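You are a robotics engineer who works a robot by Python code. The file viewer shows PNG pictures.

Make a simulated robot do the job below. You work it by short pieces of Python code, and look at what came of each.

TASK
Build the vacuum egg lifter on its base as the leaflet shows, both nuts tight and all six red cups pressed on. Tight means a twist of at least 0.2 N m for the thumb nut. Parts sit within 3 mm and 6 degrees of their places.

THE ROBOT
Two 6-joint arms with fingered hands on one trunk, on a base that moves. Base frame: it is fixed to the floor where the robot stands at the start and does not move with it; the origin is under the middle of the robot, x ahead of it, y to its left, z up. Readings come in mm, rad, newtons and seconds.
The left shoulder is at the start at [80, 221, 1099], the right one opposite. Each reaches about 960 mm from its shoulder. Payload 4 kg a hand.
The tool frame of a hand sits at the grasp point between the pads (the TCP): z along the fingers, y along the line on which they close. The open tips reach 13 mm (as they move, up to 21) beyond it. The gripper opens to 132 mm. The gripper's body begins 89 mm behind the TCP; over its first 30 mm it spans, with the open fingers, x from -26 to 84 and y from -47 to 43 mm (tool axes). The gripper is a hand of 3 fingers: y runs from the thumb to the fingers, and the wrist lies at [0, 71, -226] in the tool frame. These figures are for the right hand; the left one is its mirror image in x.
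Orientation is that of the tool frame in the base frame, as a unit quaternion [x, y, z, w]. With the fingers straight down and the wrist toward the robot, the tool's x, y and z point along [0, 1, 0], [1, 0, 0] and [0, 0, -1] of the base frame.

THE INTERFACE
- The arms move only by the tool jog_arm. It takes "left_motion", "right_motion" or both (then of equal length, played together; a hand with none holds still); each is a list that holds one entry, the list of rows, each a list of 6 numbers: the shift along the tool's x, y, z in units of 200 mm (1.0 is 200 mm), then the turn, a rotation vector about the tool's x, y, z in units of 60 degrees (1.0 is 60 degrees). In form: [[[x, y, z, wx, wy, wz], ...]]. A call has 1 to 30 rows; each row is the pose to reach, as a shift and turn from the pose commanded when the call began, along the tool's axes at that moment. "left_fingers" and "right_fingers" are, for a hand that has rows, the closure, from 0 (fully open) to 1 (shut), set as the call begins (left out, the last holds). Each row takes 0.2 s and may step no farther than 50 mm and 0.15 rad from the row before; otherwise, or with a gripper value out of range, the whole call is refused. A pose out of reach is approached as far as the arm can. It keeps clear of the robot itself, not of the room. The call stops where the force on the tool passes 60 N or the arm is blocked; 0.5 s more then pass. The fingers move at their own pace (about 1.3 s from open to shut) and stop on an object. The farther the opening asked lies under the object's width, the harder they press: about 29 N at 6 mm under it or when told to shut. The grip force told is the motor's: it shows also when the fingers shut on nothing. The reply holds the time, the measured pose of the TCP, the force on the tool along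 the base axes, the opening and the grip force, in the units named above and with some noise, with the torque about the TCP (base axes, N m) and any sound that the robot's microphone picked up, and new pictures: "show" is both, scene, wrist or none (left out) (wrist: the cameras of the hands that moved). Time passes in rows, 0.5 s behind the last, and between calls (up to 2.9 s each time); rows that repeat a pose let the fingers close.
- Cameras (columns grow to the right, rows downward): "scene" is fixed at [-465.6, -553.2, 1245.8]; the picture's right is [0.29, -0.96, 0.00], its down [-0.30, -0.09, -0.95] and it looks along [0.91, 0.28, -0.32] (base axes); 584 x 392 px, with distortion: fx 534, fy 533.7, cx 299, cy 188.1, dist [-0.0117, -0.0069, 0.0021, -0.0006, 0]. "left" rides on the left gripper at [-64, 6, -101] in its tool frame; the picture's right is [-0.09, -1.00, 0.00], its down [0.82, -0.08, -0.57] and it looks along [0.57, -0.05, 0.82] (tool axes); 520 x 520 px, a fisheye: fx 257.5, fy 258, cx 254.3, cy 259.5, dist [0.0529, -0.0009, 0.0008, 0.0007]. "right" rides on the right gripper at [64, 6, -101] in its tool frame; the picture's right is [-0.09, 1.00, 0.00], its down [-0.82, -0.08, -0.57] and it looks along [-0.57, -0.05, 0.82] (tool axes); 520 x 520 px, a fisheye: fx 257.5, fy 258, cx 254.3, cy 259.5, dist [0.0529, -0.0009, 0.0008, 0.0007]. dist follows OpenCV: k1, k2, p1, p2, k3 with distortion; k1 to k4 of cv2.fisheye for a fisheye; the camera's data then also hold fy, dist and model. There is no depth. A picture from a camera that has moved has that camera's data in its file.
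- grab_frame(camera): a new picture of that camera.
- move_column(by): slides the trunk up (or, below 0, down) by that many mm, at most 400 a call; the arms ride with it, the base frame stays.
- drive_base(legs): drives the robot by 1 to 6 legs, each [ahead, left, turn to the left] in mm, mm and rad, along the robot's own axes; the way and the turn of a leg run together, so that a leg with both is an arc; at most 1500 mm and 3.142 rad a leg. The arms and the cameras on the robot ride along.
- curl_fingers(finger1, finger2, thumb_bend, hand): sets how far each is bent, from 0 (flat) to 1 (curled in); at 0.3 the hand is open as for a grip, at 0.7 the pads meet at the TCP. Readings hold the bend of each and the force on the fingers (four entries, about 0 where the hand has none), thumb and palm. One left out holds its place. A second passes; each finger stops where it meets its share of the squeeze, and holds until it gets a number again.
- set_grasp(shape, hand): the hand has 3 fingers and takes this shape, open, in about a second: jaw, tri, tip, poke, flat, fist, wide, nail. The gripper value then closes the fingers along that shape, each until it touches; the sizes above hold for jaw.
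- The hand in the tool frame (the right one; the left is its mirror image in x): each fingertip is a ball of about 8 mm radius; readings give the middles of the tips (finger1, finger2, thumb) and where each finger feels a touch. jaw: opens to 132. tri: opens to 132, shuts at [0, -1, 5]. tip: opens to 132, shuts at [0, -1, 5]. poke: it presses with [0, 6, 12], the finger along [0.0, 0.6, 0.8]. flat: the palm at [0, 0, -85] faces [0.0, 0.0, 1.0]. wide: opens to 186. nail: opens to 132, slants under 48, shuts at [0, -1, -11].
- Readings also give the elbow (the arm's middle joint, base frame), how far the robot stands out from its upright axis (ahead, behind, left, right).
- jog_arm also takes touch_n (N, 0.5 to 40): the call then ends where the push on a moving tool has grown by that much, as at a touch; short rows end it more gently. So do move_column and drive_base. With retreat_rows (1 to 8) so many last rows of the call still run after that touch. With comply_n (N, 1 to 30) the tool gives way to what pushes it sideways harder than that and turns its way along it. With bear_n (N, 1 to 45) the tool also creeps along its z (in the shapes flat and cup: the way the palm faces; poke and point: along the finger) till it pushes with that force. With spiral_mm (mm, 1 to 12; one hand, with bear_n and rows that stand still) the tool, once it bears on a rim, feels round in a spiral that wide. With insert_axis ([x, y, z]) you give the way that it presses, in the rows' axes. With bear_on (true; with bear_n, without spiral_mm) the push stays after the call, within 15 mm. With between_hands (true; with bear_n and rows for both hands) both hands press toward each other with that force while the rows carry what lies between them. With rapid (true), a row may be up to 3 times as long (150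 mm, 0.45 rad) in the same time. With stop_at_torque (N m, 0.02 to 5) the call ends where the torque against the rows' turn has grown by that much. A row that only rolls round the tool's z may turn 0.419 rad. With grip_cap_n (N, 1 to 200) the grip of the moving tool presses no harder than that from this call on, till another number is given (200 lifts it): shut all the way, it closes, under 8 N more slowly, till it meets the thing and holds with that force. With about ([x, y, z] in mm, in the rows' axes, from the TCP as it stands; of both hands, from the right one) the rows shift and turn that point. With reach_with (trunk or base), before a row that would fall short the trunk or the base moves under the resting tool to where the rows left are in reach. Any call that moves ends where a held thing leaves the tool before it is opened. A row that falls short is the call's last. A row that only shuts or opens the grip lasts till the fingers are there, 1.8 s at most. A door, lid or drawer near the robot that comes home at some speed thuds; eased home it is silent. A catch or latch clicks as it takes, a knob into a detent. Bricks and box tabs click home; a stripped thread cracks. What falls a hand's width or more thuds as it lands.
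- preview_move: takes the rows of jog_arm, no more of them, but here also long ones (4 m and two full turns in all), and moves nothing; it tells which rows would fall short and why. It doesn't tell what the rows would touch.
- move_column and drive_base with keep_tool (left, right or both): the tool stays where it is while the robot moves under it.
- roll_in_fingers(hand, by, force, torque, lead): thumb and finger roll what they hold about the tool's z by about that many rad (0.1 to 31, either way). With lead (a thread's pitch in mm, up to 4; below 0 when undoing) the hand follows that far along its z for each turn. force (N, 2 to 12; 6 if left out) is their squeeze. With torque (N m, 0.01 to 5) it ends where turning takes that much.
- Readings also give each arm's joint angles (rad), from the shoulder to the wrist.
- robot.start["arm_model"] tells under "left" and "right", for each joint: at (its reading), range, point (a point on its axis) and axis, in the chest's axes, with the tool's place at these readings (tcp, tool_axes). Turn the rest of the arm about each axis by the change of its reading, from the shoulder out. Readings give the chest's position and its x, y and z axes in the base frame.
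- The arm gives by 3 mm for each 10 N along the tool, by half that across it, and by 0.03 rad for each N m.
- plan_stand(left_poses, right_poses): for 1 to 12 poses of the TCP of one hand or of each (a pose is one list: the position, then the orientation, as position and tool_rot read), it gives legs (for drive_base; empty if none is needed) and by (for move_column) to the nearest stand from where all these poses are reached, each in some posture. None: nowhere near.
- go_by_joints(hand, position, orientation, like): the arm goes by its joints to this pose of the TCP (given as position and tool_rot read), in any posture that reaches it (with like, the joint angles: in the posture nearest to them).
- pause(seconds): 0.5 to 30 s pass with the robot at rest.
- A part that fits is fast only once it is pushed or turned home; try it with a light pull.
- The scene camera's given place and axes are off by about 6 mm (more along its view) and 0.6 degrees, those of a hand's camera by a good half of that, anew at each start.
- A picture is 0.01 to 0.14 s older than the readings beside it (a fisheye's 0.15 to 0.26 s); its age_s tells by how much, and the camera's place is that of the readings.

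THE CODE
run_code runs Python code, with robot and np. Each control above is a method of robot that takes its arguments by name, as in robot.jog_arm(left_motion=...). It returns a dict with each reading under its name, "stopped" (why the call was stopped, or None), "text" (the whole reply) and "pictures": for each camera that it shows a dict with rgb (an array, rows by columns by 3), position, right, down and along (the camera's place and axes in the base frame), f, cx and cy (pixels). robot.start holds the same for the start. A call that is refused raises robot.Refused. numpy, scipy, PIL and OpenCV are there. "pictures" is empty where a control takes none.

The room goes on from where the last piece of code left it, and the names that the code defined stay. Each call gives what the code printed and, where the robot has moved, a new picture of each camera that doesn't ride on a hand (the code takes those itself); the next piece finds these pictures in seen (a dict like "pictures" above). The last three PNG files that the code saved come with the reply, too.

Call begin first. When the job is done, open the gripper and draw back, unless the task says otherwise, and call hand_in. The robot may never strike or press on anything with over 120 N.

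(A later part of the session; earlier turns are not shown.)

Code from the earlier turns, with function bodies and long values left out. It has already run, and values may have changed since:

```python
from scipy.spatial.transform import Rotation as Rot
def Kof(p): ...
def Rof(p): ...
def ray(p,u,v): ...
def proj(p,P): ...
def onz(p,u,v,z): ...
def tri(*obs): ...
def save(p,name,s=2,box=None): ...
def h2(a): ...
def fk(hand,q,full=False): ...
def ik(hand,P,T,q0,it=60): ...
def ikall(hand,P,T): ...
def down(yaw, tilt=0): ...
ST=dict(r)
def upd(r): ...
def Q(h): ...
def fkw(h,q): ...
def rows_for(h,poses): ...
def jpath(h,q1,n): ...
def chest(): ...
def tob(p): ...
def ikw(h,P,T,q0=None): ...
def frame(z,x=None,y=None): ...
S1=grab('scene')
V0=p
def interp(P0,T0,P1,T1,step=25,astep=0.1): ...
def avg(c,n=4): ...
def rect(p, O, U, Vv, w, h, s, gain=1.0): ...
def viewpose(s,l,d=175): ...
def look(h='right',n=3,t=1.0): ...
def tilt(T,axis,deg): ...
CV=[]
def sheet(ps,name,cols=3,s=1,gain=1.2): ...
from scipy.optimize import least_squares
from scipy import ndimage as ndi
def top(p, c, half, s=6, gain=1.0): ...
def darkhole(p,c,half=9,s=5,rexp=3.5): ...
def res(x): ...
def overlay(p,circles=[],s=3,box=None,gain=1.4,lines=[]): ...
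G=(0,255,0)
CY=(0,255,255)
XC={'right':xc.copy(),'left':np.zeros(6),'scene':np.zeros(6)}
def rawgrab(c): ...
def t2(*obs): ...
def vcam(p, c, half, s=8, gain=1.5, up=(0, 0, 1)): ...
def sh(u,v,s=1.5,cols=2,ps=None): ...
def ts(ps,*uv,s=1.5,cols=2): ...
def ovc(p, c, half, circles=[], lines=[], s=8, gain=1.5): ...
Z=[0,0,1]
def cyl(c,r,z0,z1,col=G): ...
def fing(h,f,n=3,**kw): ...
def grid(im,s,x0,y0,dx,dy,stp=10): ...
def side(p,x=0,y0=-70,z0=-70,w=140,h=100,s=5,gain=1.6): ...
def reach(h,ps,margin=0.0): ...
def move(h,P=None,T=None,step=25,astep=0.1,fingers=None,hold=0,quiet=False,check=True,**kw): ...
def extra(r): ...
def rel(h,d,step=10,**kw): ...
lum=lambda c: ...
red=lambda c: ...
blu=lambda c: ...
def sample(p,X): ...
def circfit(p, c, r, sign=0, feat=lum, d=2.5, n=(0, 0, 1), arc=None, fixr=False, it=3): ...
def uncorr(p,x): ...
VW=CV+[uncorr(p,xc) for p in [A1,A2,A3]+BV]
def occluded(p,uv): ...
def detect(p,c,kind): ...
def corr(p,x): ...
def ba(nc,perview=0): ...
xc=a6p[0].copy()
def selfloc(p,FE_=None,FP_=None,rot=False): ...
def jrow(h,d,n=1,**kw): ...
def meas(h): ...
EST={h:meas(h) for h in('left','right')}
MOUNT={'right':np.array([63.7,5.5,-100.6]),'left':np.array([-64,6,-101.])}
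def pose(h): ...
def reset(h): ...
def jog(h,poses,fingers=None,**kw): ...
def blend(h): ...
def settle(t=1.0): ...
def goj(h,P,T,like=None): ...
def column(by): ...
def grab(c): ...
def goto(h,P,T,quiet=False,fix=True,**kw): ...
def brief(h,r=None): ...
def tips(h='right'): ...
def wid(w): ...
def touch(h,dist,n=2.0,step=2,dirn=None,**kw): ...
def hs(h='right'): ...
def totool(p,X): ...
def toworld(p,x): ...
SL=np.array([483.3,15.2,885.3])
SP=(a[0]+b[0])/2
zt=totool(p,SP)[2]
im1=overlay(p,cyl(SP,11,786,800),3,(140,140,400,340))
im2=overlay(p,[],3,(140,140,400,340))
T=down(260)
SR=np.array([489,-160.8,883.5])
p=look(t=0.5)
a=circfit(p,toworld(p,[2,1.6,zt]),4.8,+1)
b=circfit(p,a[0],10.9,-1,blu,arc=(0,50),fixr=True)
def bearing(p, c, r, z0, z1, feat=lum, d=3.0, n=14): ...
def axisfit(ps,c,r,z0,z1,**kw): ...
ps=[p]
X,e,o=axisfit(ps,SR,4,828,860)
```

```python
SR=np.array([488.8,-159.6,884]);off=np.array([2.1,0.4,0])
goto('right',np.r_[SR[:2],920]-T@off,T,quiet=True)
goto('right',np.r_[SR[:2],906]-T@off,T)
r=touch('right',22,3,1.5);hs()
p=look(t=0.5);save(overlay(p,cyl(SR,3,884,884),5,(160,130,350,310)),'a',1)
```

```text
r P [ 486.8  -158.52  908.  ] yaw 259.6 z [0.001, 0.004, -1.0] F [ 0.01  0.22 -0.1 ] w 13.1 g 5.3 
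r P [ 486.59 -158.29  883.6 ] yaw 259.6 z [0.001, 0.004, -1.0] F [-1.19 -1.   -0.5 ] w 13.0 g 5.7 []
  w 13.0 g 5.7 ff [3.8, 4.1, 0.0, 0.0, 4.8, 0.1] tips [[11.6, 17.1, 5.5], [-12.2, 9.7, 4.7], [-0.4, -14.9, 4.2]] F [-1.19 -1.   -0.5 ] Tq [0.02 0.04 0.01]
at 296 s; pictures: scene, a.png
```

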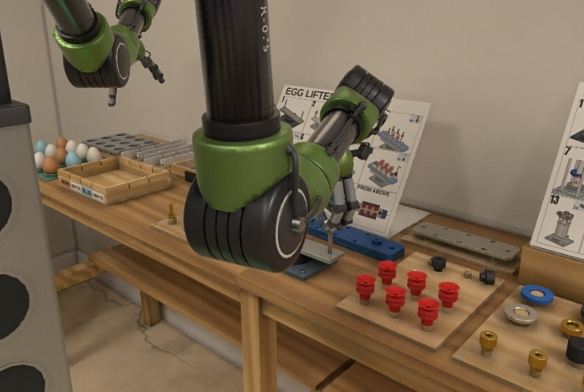

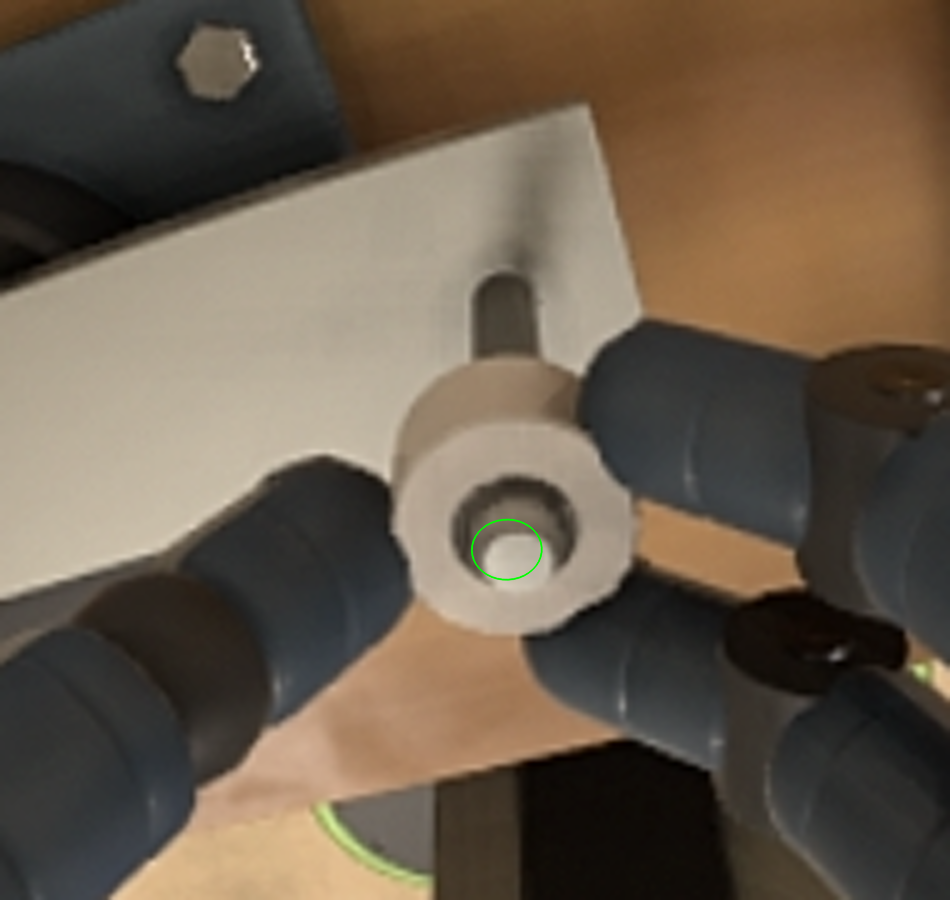

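```python
rel('right',[-0.4,-0.6,0],quiet=True)
for k in range(3):
    z=pose('right')[0][2]
    if z<843: break
    r=touch('right',z-842,5,3)
r=touch('right',9,4,1);hs()
if meas('right')[0][2]<845:
    fing('right',wid(30),3);rel('right',[0,0,90],step=10)
    T=down(270);ps=[]
    for P in ([480,-72,935],[470,-20,930],[470,-125,930]):
        goto('right',P,T,quiet=True,fingers=0);ps.append(look(t=0.5))
    print(axisfit(ps,SL,4,840,862),axisfit(ps,SR,4,840,862))
    sheet([ovc(q,[X[0],X[1],855],35,cyl(X,11,821,835)+cyl(X,3,884,884),s=7) for X in (SL,SR) for q in ps],'a',3,1,1)
```

```text
r P [ 485.07 -159.77  843.5 ] yaw 259.5 z [0.001, 0.004, -1.0] F [-0.43  0.68 -0.3 ] w 11.8 g 5.5 []
r P [ 486.98 -157.    837.8 ] yaw 259.5 z [0.002, 0.002, -1.0] F [-0.28 -0.57  1.7 ] w 12.7 g 7.8 ["stopped in row 8 (right hand): the force on the tool changed by as much as was asked; the commanded pose now lies on the row's line, as far along as the tool got"]
  w 12.7 g 7.8 ff [4.7, 4.6, 0.0, 0.0, 6.7, 0.1] tips [[12.5, 16.2, 5.0], [-12.2, 9.7, 4.7], [-0.1, -14.6, 2.3]] F [-0.28 -0.57  1.7 ] Tq [-0.05 -0.02  0.  ]
r P [ 486.53 -158.65  927.3 ] yaw 259.5 z [0.001, 0.004, -1.0] F [ 0.31 -0.19  0.4 ] w 29.3 g 0.0 []
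(array([482.93,  17.82]), array([-0.08,  0.04,  0.04]), [(np.float64(-1.0), np.float64(3.9)), (np.float64(-1.8), np.float64(4.2)), (np.float64(-0.5), np.float64(3.9))]) (array([ 489.07, -159.38]), array([ 0.01, -0.01, -0.01]), [(np.float64(0.1), np.float64(4.0)), (np.float64(0.2), np.float64(3.9)), (np.float64(-0.0), np.float64(3.9))])
at 318 s; pictures: scene, a.png
```

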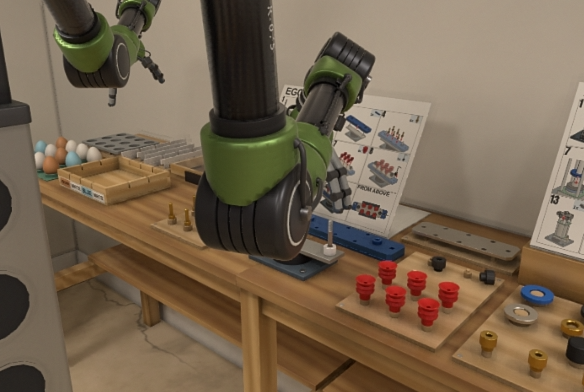

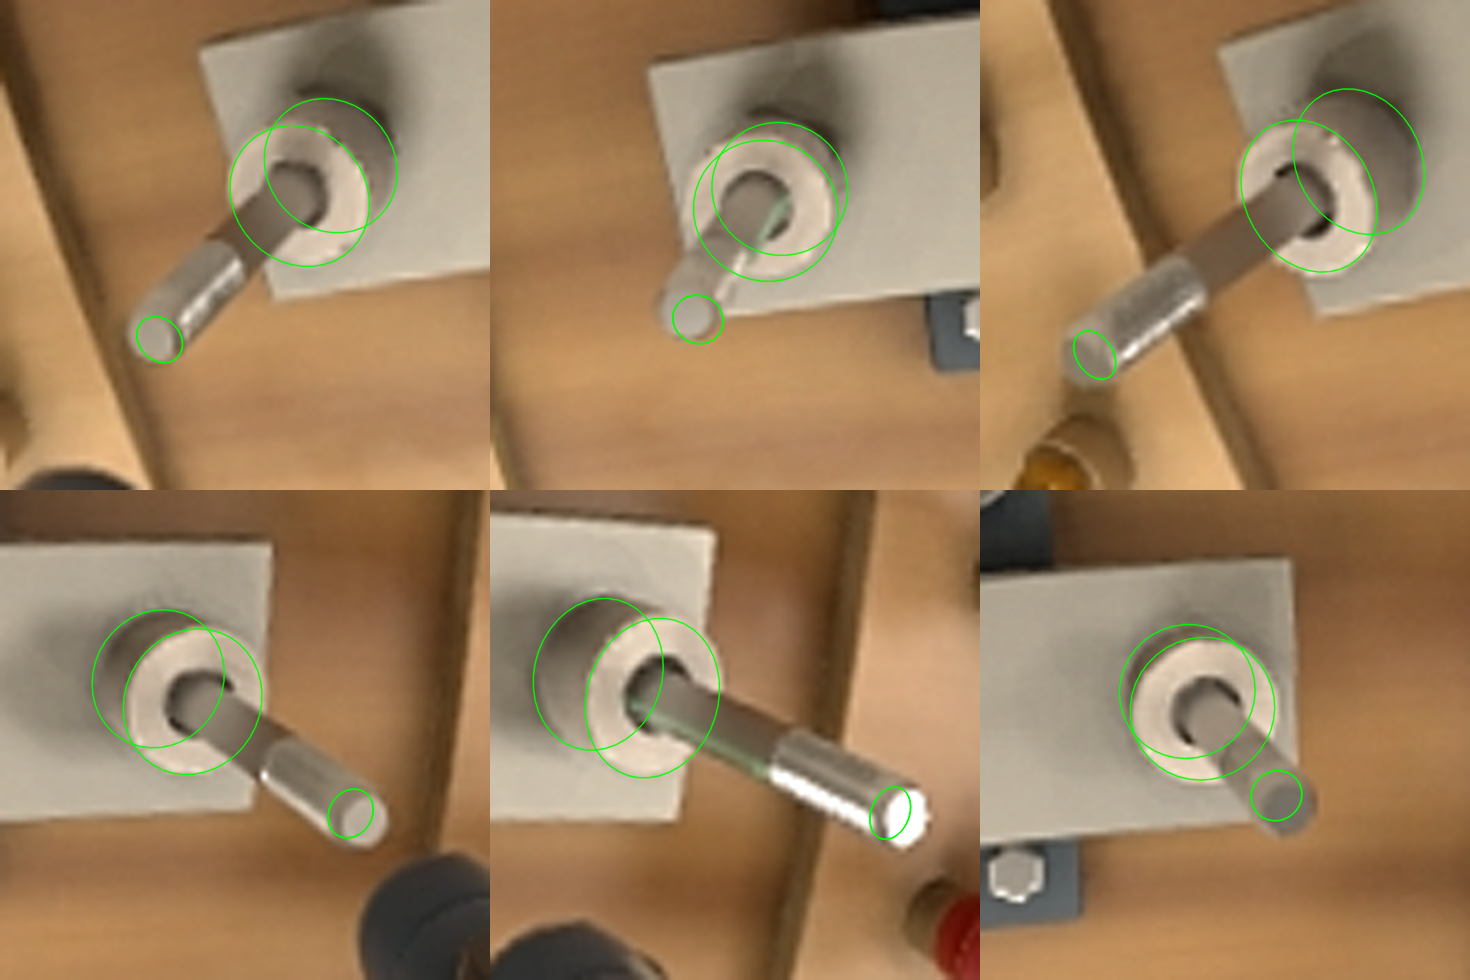

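```python
SL=np.array([483.4,16.5,885]);SR=np.array([489,-159.6,885])
CVc=[corr(p,xc) for p in CV]
def t1(*o): return tri(*o)
print('BR corner',tri((CVc[1],657-520,124),(CVc[3],317,661-520),(CVc[4],699-520,682-520),(CVc[2],1468-1040,134)))
V0c=corr(V0,xc)
print('TR',tri((V0c,h2(789),h2(195)),(S1,431,102)))
for q in (CVc[3],CVc[0]):
    pass
sheet([vcam(CVc[3],[700,-120,820],70,4),vcam(CVc[4],[700,-120,820],70,4),vcam(CVc[2],[700,-120,820],70,4)],'a',3,1,1)
print('cell corner',tri((CVc[3],211,585-520),(CVc[4],0,0))[0] if False else '')
save(CVc[3],'b',2);save(CVc[5],'c',2)
```

```text
BR corner (array([ 688.17, -153.56,  783.37]), [2.2, 1.4, 2.6, 1.3])
TR (array([ 833.18, -149.33, 1055.24]), [7.2, 7.2])
cell corner
at 318 s; pictures: a.png, b.png, c.png
```

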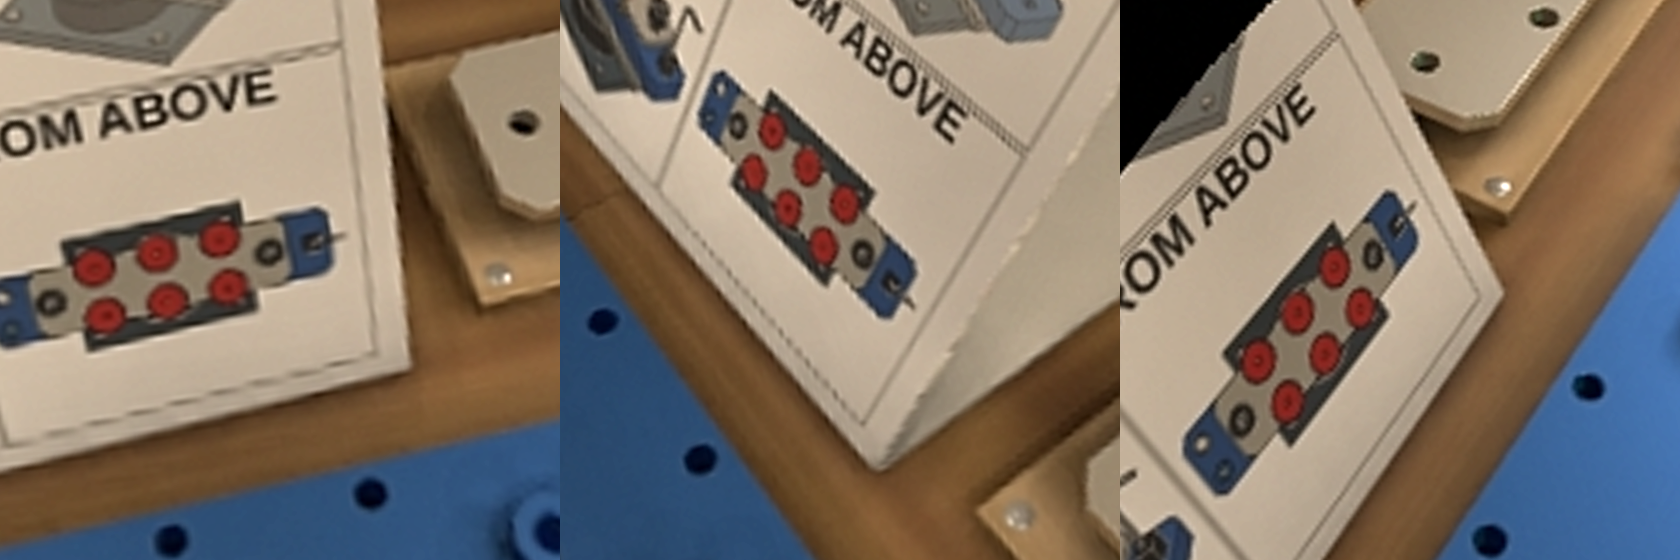

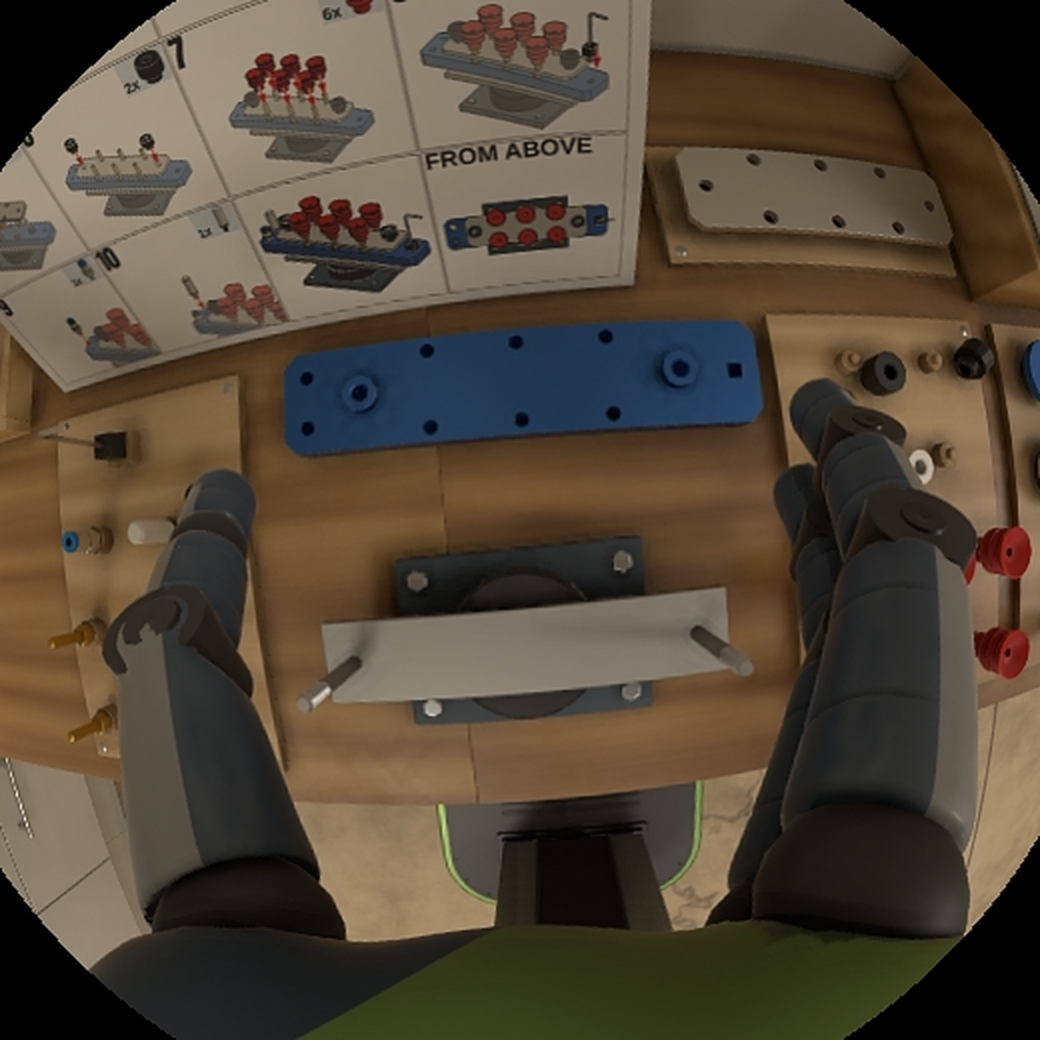

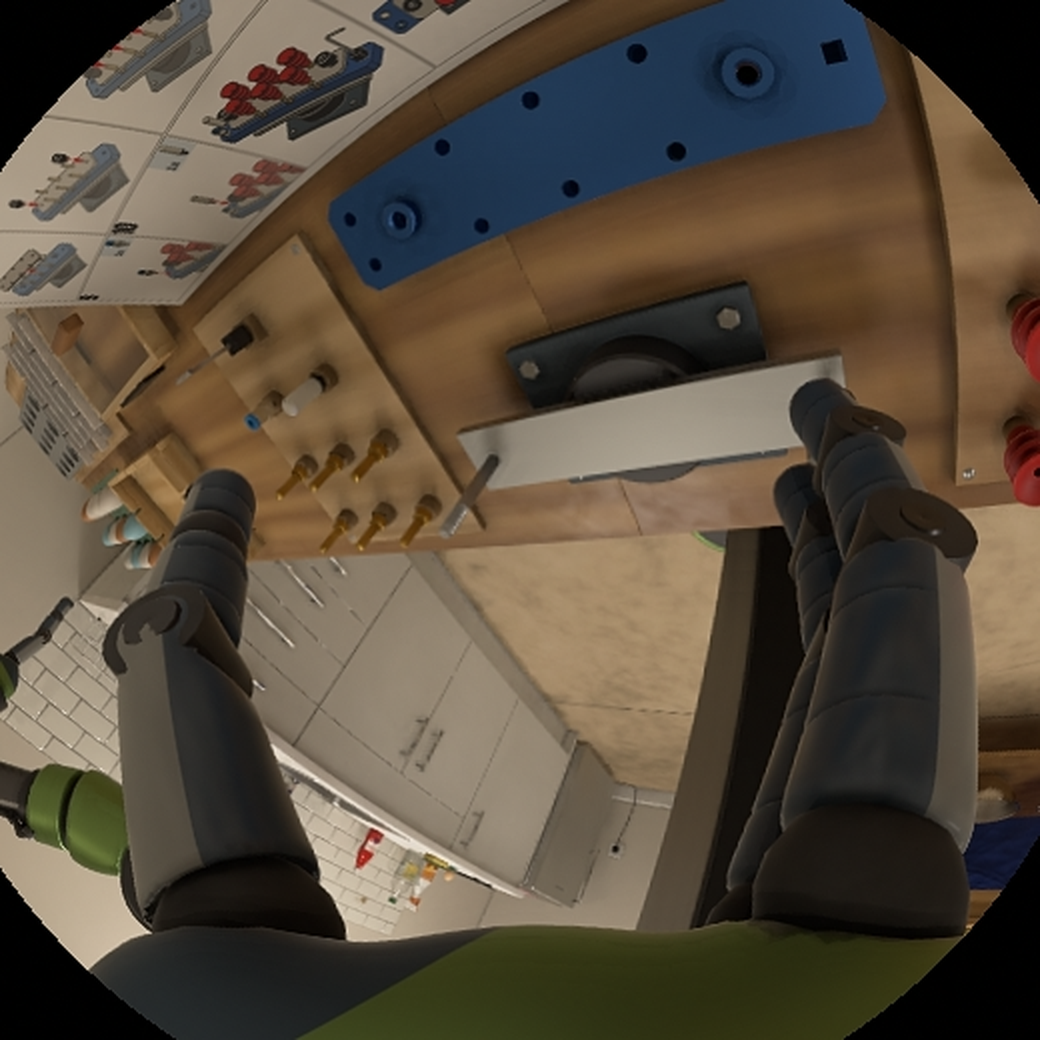

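```python
for nm,P,y in (('bar',[628,-80,794],180),('over',[486,-71,930],182),('seat',[486,-71,850],182),('plate',[747,-291,808],181.5),('plate up',[747,-291,900],181.5),('park',[450,-230,1050],180),('stem',[440,210,830],180),('cup',[444,-382,830],180)):
    print(nm,np.array(ikw('right',P,down(y))).round(2).tolist())
print(Q('right'))
```

```text
bar [[-0.53, 0.33, 0.0, 1.2, -0.42, -0.94, -2.46], [-0.53, 0.33, 0.0, 1.2, 2.73, 0.94, 0.68]]
over [[-0.73, 0.06, 0.0, 1.95, -0.43, -1.45, -2.51], [-0.73, 0.06, 0.0, 1.95, 2.71, 1.45, 0.63]]
seat [[-0.73, 0.01, 0.0, 1.77, -0.45, -1.24, -2.41], [-0.73, 0.01, 0.0, 1.77, 2.69, 1.24, 0.73]]
plate []
plate up []
park [[-0.38, -0.05, 0.0, 2.49, -0.25, -1.77, -2.89]]
stem [[-1.15, 0.66, 0.0, 0.77, -0.68, -1.19, -1.8], [-1.15, 0.66, 0.0, 0.77, 2.46, 1.19, 1.34]]
cup [[0.21, -0.36, 0.0, 2.05, 0.15, -1.01, 2.9]]
[-0.38  0.01  0.    2.02  0.64 -1.69  2.14]
at 318 s; pictures: none, as the robot has not moved
```

```python
move('right',[470,-150,1040],down(240),quiet=True)
s=ikw('right',[470,-150,1040],down(180));print(s)
try:
    r=goj('right',[470,-150,1040],down(180),like=[-0.6,0.1,0,2.3,-0.4,-1.7,-2.6]);brief('right',r);print(Q('right'),ST['chest position'])
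except robot.Refused as e: print(e)
```

```text
[array([-0.59,  0.06,  0.  ,  2.32, -0.37, -1.76, -2.74]), array([-0.59,  0.06,  0.  ,  2.32,  2.77,  1.76,  0.41])]
r P [ 471.49 -149.11 1040.  ] yaw 179.8 z [-0.001, 0.003, -1.0] F [-0.57  0.51 -0.5 ] w 130.7 g 0.0 []
[-0.59  0.06  0.    2.33 -0.38 -1.76 -2.73] [1.1, -121.8, 1416.4]
at 326 s; pictures: scene
```

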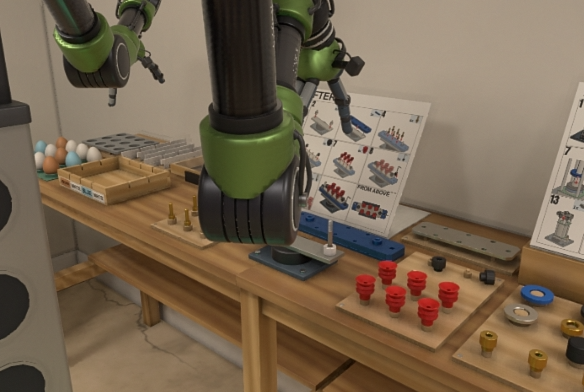

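```python
BARM=np.array([[22,50],[22,0],[22,-50],[-22,50],[-22,0],[-22,-50],[15,123],[-15,123],[0,-123]],float) # (a,l)
def rot2(deg): return Rot.from_euler('z',deg,degrees=True).as_matrix()
def model3(M,c,yaw): return np.c_[M,np.zeros(len(M))]@rot2(yaw).T+np.array(c,float)
def holes(p,X,tol=3.5,rexp=4.2,half=9):
    out=[]
    for i,c in enumerate(X):
        if occluded(p,proj(p,c)[0]): continue
        x=darkhole(p,c,half=half,rexp=rexp)
        if x and np.linalg.norm(x[0]-c)<tol: out.append((i,proj(p,x[0])[0]))
    return out
def platefit(p,M,c,yaw,free='xyzw',use=None,verbose=True,tol=3.5,ob=None):
    # free: x y z, w yaw, r roll about l axis, t tilt about a axis
    c=np.array(c,float);x=np.r_[c,yaw,0,0];keys='xyzwrt';idx=[keys.index(k) for k in free]
    M3=np.c_[M,np.zeros(len(M))] if M.shape[1]==2 else M
    def XX(x): return M3@(Rot.from_rotvec(np.radians([x[5],x[4],0])).as_matrix()@rot2(x[3])).T+x[:3]
    for it in range(2):
        o=ob or [q for q in holes(p,XX(x),tol if it==0 else 1.5) if use is None or q[0] in use]
        ii=[q[0] for q in o];uv=np.array([q[1] for q in o])
        def f(y):
            z=x.copy();z[idx]=y;return (proj(p,XX(z)[ii])-uv).ravel()
        s=least_squares(f,x[idx],loss='soft_l1',f_scale=0.2);x[idx]=s.x
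    if verbose: print('fit',x,ii,'rms %.2f'%np.sqrt((s.fun**2).mean()))
    return x
T=down(179.6)
move('right',[600,-80,930],T,fingers=wid(72),quiet=True)
goto('right',[628,-80,860],T)
p=look(t=0.5);x=platefit(p,BARM,[628.1,-80,796.2],-0.4)
X=model3(BARM,x[:3],x[3])
save(overlay(p,[(c,4,Z,G) for c in X]+[([t[0],t[1],796],8,Z,CY) for t in tips()],2),'a',1)
```

```text
r P [627.48 -79.24 858.9 ] yaw 179.9 z [-0.0, 0.007, -1.0] F [-0.71  0.11 -0.6 ] w 72.3 g 0.0 
fit [628.95 -81.5  795.91  -0.35   0.     0.  ] [0, 1, 2, 3, 4, 5, 6, 7] rms 0.18
at 332 s; pictures: scene, a.png
```

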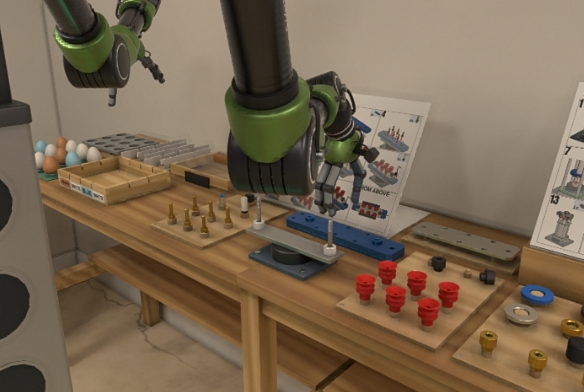

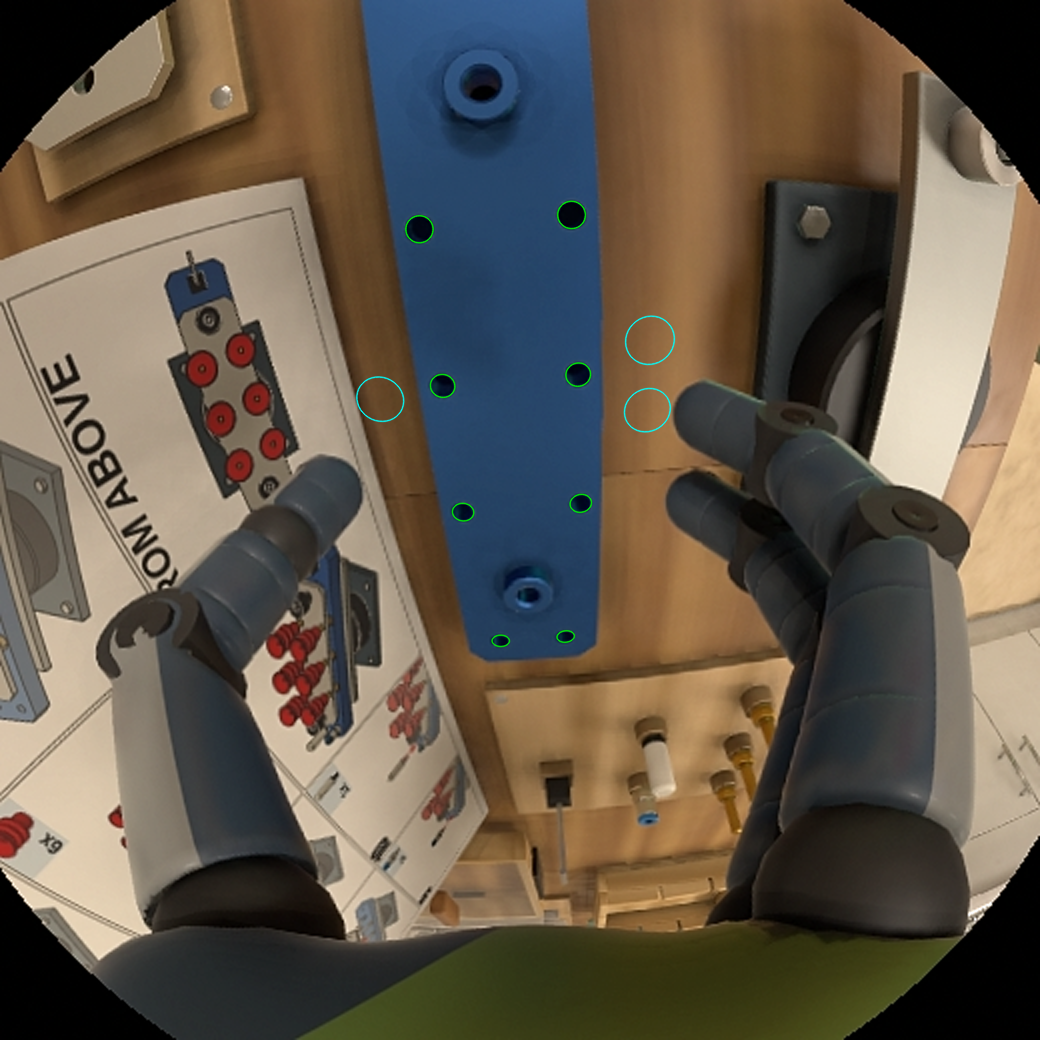

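```python
r=move('right',[628.3,-81,815],T,step=5,touch_n=3,fingers=wid(68))
if not r['stopped']:
    r=move('right',[628.3,-81,795],T,step=2,touch_n=2.5);hs()
p=look(t=0.5);save(overlay(p,[],2),'a',1)
```

```text
r P [628.03 -80.42 814.6 ] yaw 179.8 z [0.005, -0.003, -1.0] F [ 0.33  0.48 -0.9 ] w 68.0 g 0.0 []
r P [626.96 -80.03 795.9 ] yaw 179.7 z [0.002, -0.004, -1.0] F [0.09 0.04 0.  ] w 68.0 g 0.0 []
  w 68.0 g 0.0 ff [0.0, 0.0, 0.0, 0.0, 0.0, 0.0] tips [[12.0, 42.3, 5.5], [-11.3, 41.8, 4.8], [0.2, -43.0, 5.1]] F [0.09 0.04 0.  ] Tq [-0.01 -0.03  0.01]
at 338 s; pictures: scene, a.png
```

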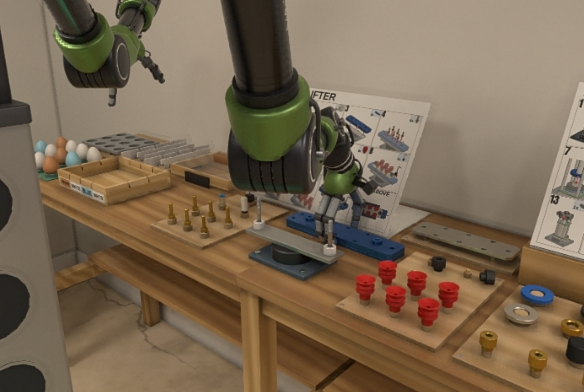

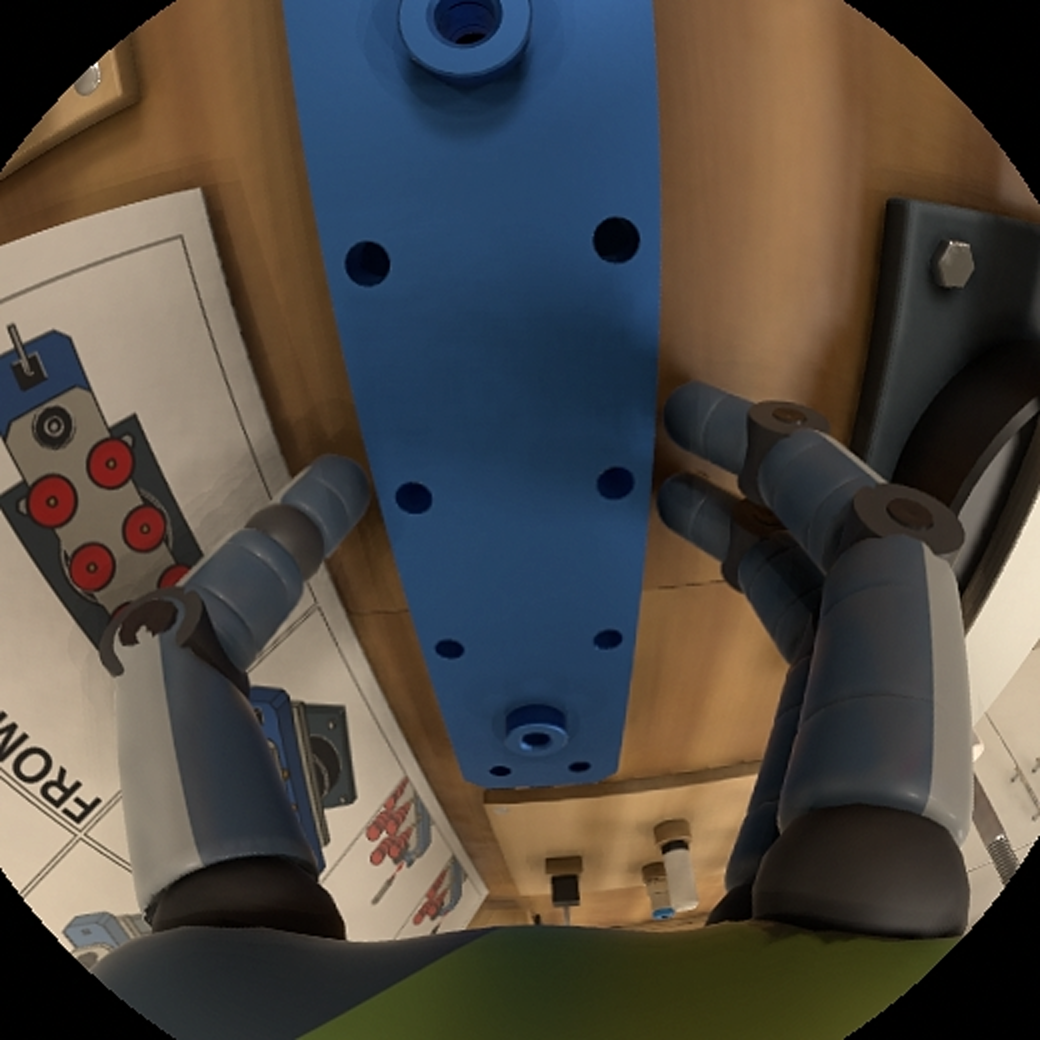

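```python
x0=platefit(p,BARM,[628.5,-81,796],-0.4,'xyzwrt');print(totool(p,x0[:3]))
rel('right',[0.7,0,-1],quiet=True)
r=fing('right',1.0,8,grip_cap_n=28);hs()
p=look(t=0.5);x=platefit(p,BARM,x0[:3],-0.4,'xyzwrt');ct=totool(p,x[:3]);print(ct)
rel('right',[0,0,15],step=3);p=look();hs()
x=platefit(p,BARM,toworld(p,ct),-0.4,'xyzwrt');print(totool(p,x[:3]))
save(overlay(p,[],2),'a',1)
```

```text
fit [628.16 -80.01 796.59  -0.38   0.04  -0.  ] [0, 1, 2, 3, 4, 5, 6, 7] rms 0.08
[ 0.12 -1.08 -1.11]
  w 53.9 g 28.0 ff [13.6, 14.4, 0.0, 0.0, 27.8, 0.0] tips [[11.8, 35.4, 5.0], [-12.2, 35.8, 5.0], [0.0, -33.8, 2.9]] F [ 1.48  0.14 -0.6 ] Tq [0.04 0.14 0.  ]
fit [628.05 -81.34 796.24  -0.46  -0.07  -0.02] [0, 1, 2, 3, 4, 5, 6, 7] rms 0.10
[ 1.37 -0.36 -2.1 ]
r P [628.03 -82.07 808.7 ] yaw 179.8 z [0.004, -0.0, -1.0] F [ 0.2   0.76 -5.8 ] w 53.9 g 27.4 []
  w 53.9 g 28.2 ff [13.6, 13.7, 0.1, 0.0, 27.3, 0.1] tips [[11.8, 35.4, 5.0], [-12.2, 35.8, 5.0], [0.0, -33.8, 2.9]] F [ 0.65 -0.69 -5.9 ] Tq [ 0.05 -0.03  0.04]
fit [627.65 -82.82 810.82  -0.34  -0.49   0.55] [0, 1, 2, 3, 4, 5, 6, 7] rms 0.15
[ 1.21  0.32 -1.98]
at 344 s; pictures: scene, a.png
```

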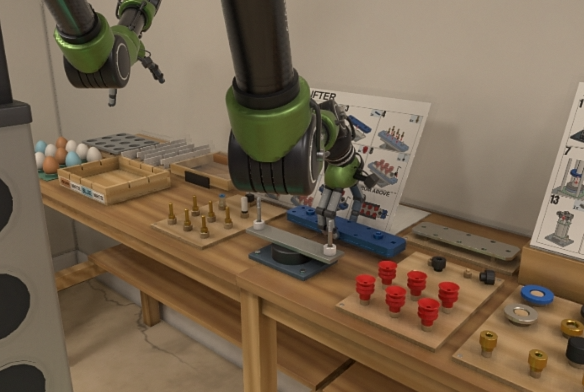

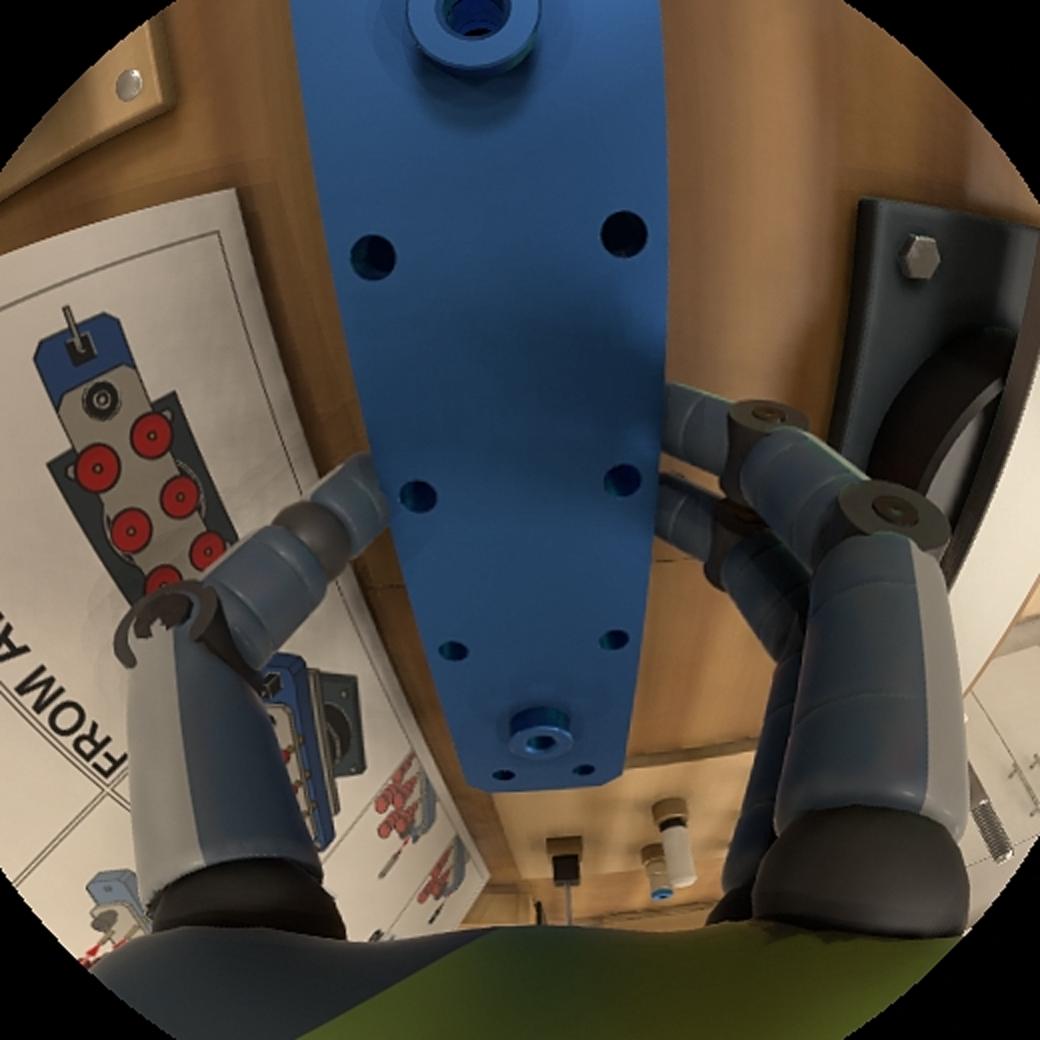

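```python
ct=totool(p,x[:3])
move('right',[615,-81,860],T,step=10,quiet=True)
move('right',[590,-78,935],T,step=12,quiet=True)
ps=[];T=down(181.8)
for P in ([550,-72,935],[550,10,935],[425,10,935],[425,-72,935]):
    goto('right',P,T,quiet=True,step=12);ps.append(look(t=0.5))
hs()
sheet([overlay(q,sum([cyl(X,11,835,835)+cyl(X,3,885,885) for X in (SL,SR)],[]),1.5) for q in ps],'a',2,1,1)
```

```text
w 53.9 g 28.4 ff [12.8, 14.8, 0.0, 0.0, 27.6, 0.0] tips [[11.8, 35.4, 5.0], [-12.2, 35.8, 5.0], [0.0, -34.4, 4.6]] F [ 0.21  0.98 -6.2 ] Tq [ 0.04 -0.01 -0.01]
at 363 s; pictures: scene, a.png
```

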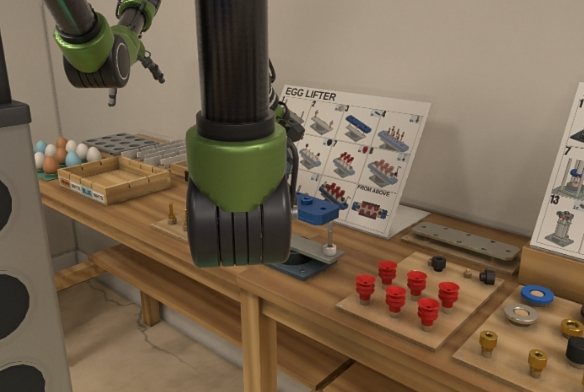

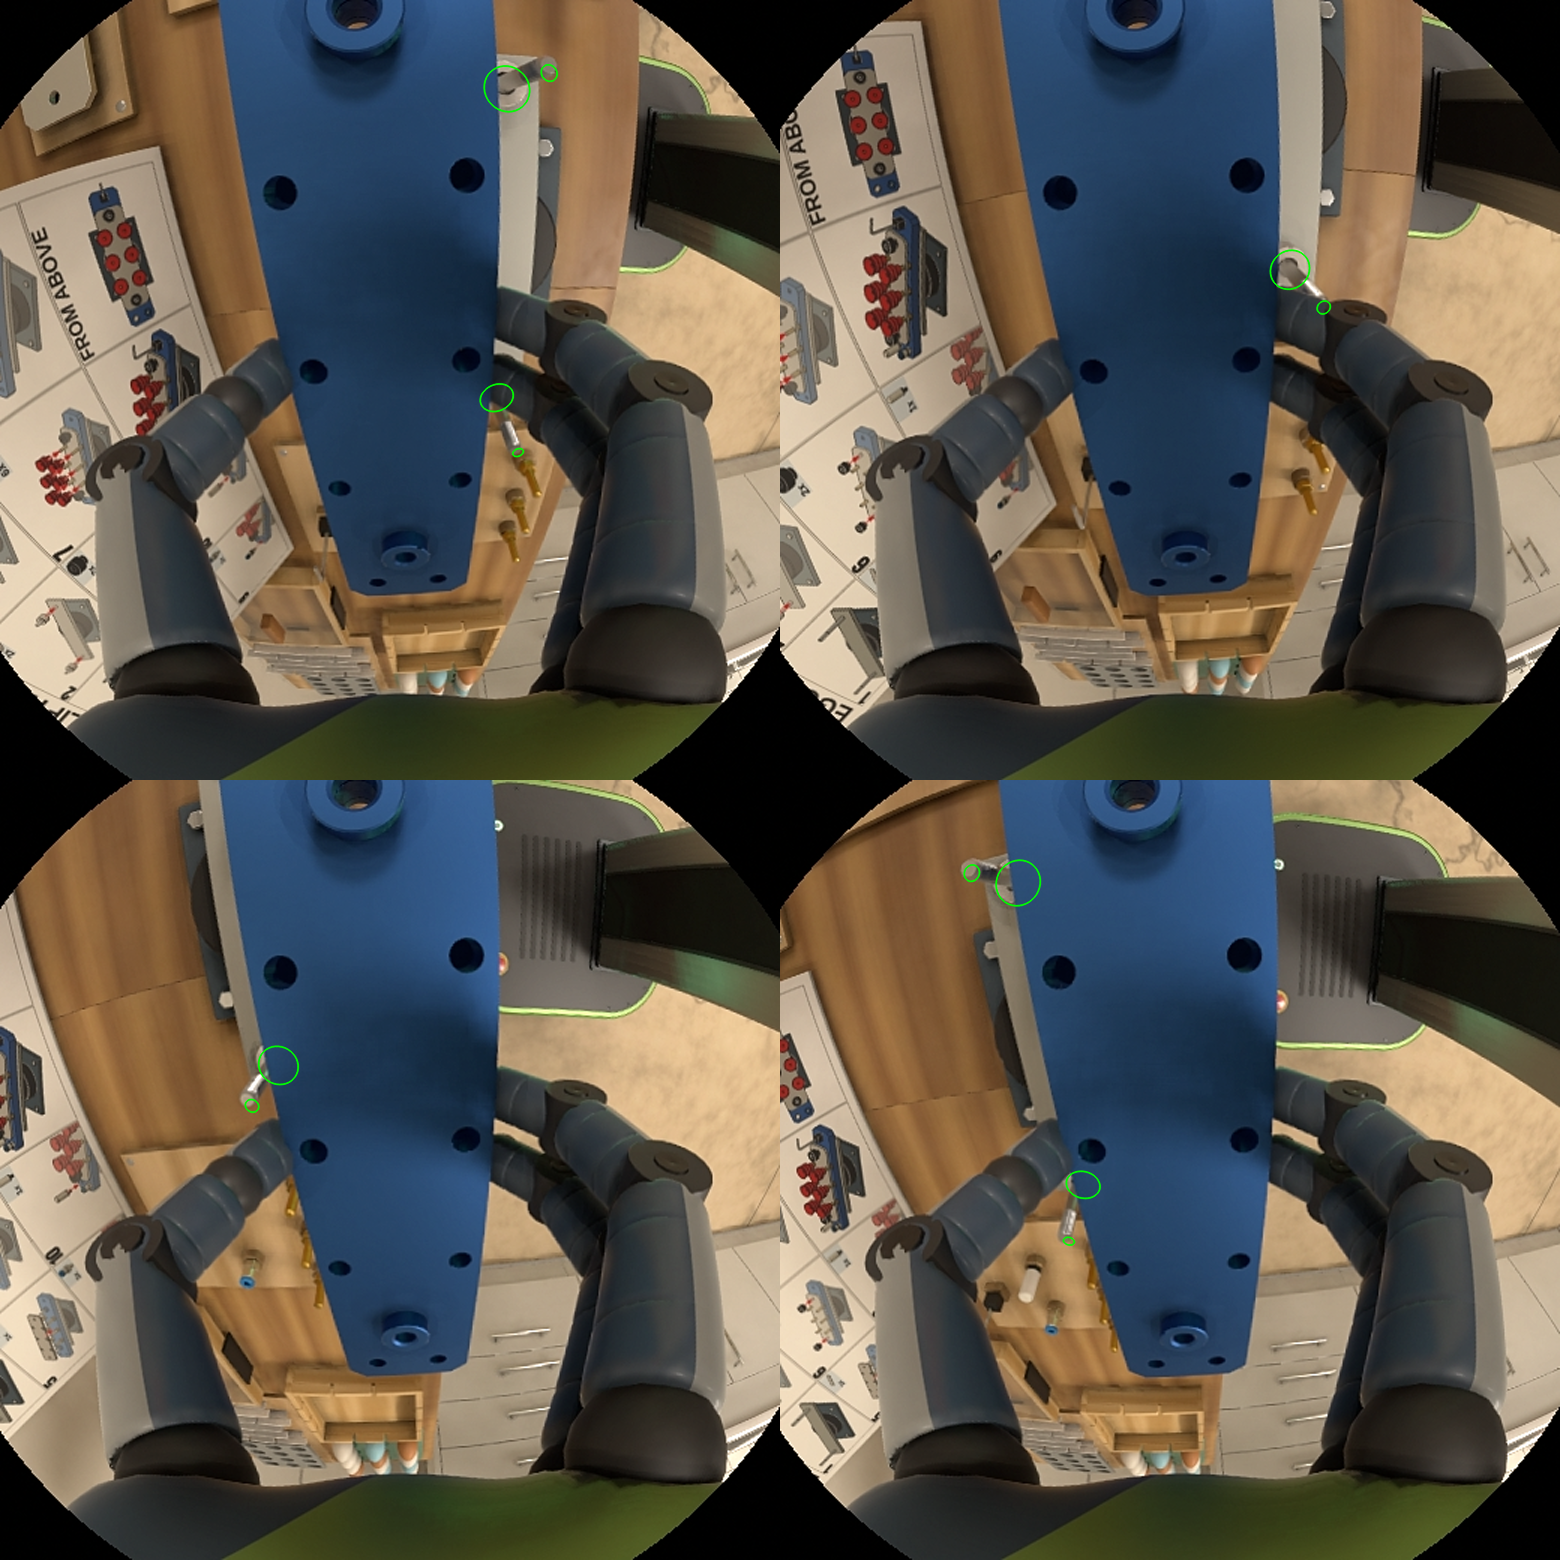

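```python
def topg(p,c,half=10,s=18,gain=1.3,stp=2):
    # top view with a grid in mm offsets: right = -l, down = -a
    im=top(p,c,half,s,gain).copy();n=im.shape[0]
    for k in np.arange(-half,half+.01,stp):
        i=int(round((k+half)*s))
        if 0<=i<n:
            f=0.5 if abs(k)<1e-6 else 0.85
            im[:,i]=im[:,i]*f+np.array([0,255,0])*(1-f);im[i]=im[i]*f+np.array([0,255,0])*(1-f)
    return im
sheet([topg(ps[i],X) for i,X in ((0,SL),(1,SL),(2,SL),(3,SL),(0,SR),(3,SR))],'a',4,1,1)
for q in ps:
    x=platefit(q,BARM,toworld(q,ct),1.8,'xyzwrt');print(totool(q,x[:3]), np.degrees(np.arctan2(q['pose'][1][1,1],q['pose'][1][0,1]))%360-180-x[3],q['pose'][1][:,2]*1000)
```

```text
fit [550.13 -74.1  936.18   1.47  -0.13   1.17] [0, 1, 2, 3, 4, 5, 6, 7] rms 0.08
[ 1.49 -0.04 -1.5 ] 0.11437161701075116 [   -1.7      1.05 -1000.  ]
fit [549.5    9.93 936.68   1.44  -0.31   1.38] [0, 1, 2, 3, 4, 5, 6, 7] rms 0.08
[ 0.92 -0.07 -1.83] 0.14658669144587866 [    1.7     -1.05 -1000.  ]
fit [425.25   8.04 937.29   2.    -0.01   1.21] [0, 1, 2, 3, 4, 5, 6, 7] rms 0.08
[ 1.42 -0.25 -1.3 ] 0.1599347300298486 [  -3.79   -2.37 -999.99]
fit [425.67 -72.55 936.21   1.45   0.24   1.88] [0, 1, 2, 3, 4, 5, 6, 7] rms 0.07
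[ 1.27 -0.55 -1.45] 0.1370079678267735 [    1.05     1.7  -1000.  ]
at 363 s; pictures: a.png
```

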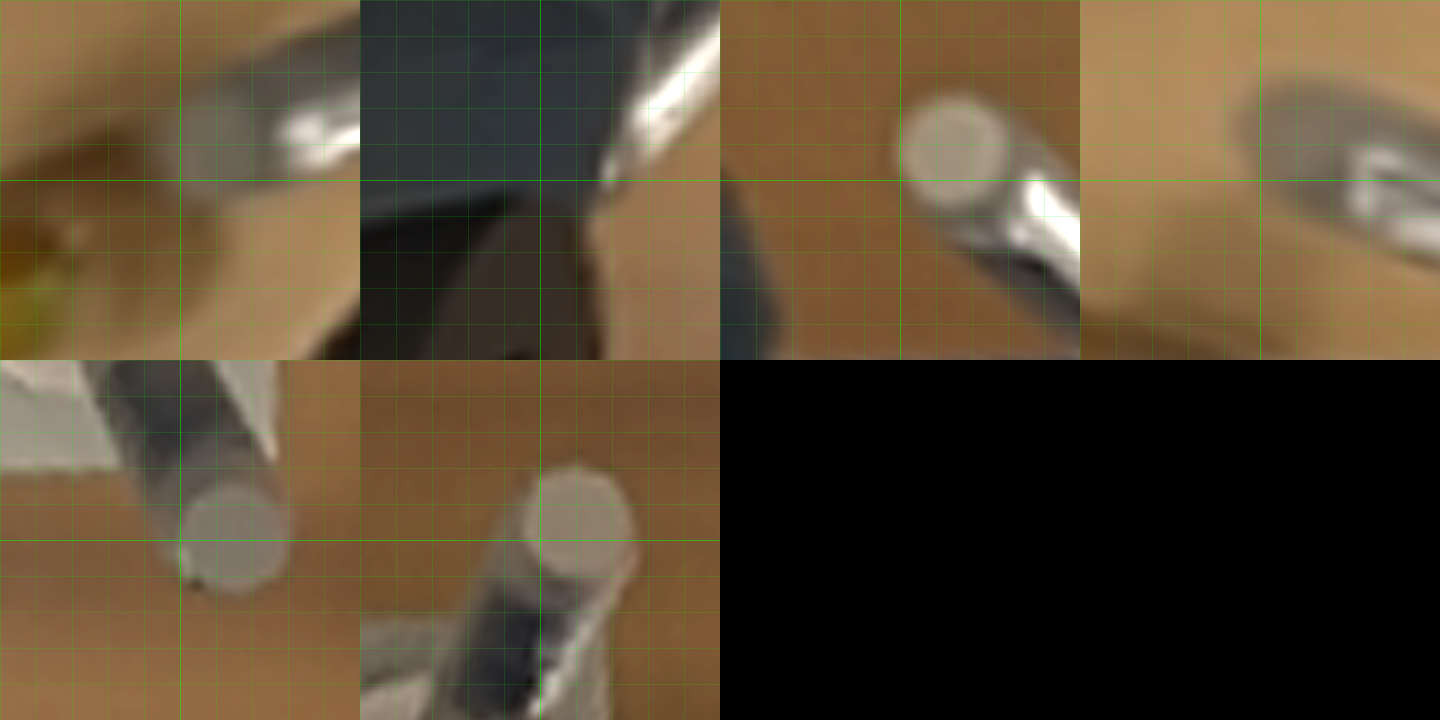

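```python
MR=Rot.from_matrix([p['pose'][1].T@Rof(p) for p in VW]);MROT={'right':MR.mean().as_matrix()}
print(np.round((MR.mean().inv()*MR).as_rotvec().std(0)*1000,1),np.round(MROT['right'],4).tolist())
Ml=np.array([[-0.09,-1,0],[0.82,-0.08,-0.57],[0.57,-0.05,0.82]]).T;u_,s_,v_=np.linalg.svd(Ml);MROT['left']=u_@v_
def grab(c):
    p=tob(robot.grab_frame(camera=c)['pictures'][c])
    if c!='scene':
        Pm,Tm=meas(c);Pe,Te=EST[c];Tc=Rof(p)@MROT[c].T;Pc=p['position']-Tc@MOUNT[c]
        near=np.linalg.norm(Pe-Pm)<3 and Rot.from_matrix(Te.T@Tm).magnitude()<0.015
        P=(Pm+Pc+Pe)/3 if near else (Pm+Pc)/2
        T=Rot.from_matrix([Tm,Tc]+([Te] if near else [])).mean().as_matrix()
        p['pose']=(P,T);p['position']=P+T@MOUNT[c];p['right'],p['down'],p['along']=(T@MROT[c]).T
    return corr(p,XC[c])
def plateT(x): return Rot.from_rotvec(np.radians([x[5],x[4],0])).as_matrix()@rot2(x[3])
def inhand(p,x):
    P,T=p['pose'];return T.T@(x[:3]-P),T.T@plateT(x)
def toolfor(ih,c,yaw):
    T=rot2(yaw)@ih[1].T;return np.array(c,float)-T@ih[0],T
p=look(t=0.5);x=platefit(p,BARM,toworld(p,ct),1.8,'xyzwrt');ih=inhand(p,x);print(ih[0])
AC=np.array([487.3,-73.5]);AY=1.5
P,T=toolfor(ih,np.r_[AC,930],AY);goto('right',P,T,step=10)
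P,T=toolfor(ih,np.r_[AC,909],AY);goto('right',P,T,step=5)
p=look(t=0.5);x=platefit(p,BARM,toworld(p,ih[0]),1.5,'xyzwrt');ih=inhand(p,x);print(ih[0])
S=avg('scene',4);save(p,'a',1.5);save(S,'b',5,(230,170,400,290))
```

```text
[1.2 1.3 1.7] [[-0.0931, -0.8145, -0.5726], [0.9957, -0.0765, -0.0531], [-0.0006, -0.5751, 0.8181]]
fit [425.63 -72.53 936.19   1.42   0.3    1.84] [0, 1, 2, 3, 4, 5, 6, 7] rms 0.08
[ 1.32 -0.51 -1.42]
r P [488.23 -71.9  930.8 ] yaw 181.6 z [0.005, -0.029, -1.0] F [ 0.4   0.08 -6.7 ] w 53.9 g 27.8 
r P [485.7  -72.64 905.9 ] yaw 182.2 z [0.002, -0.032, -0.999] F [ 0.41  0.3  -6.2 ] w 53.9 g 27.9 
fit [486.45 -73.98 907.42   1.84   0.28   0.15] [0, 1, 2, 3, 4, 5, 6, 7] rms 0.10
[ 1.34 -0.55 -1.3 ]
at 370 s; pictures: scene, a.png, b.png
```

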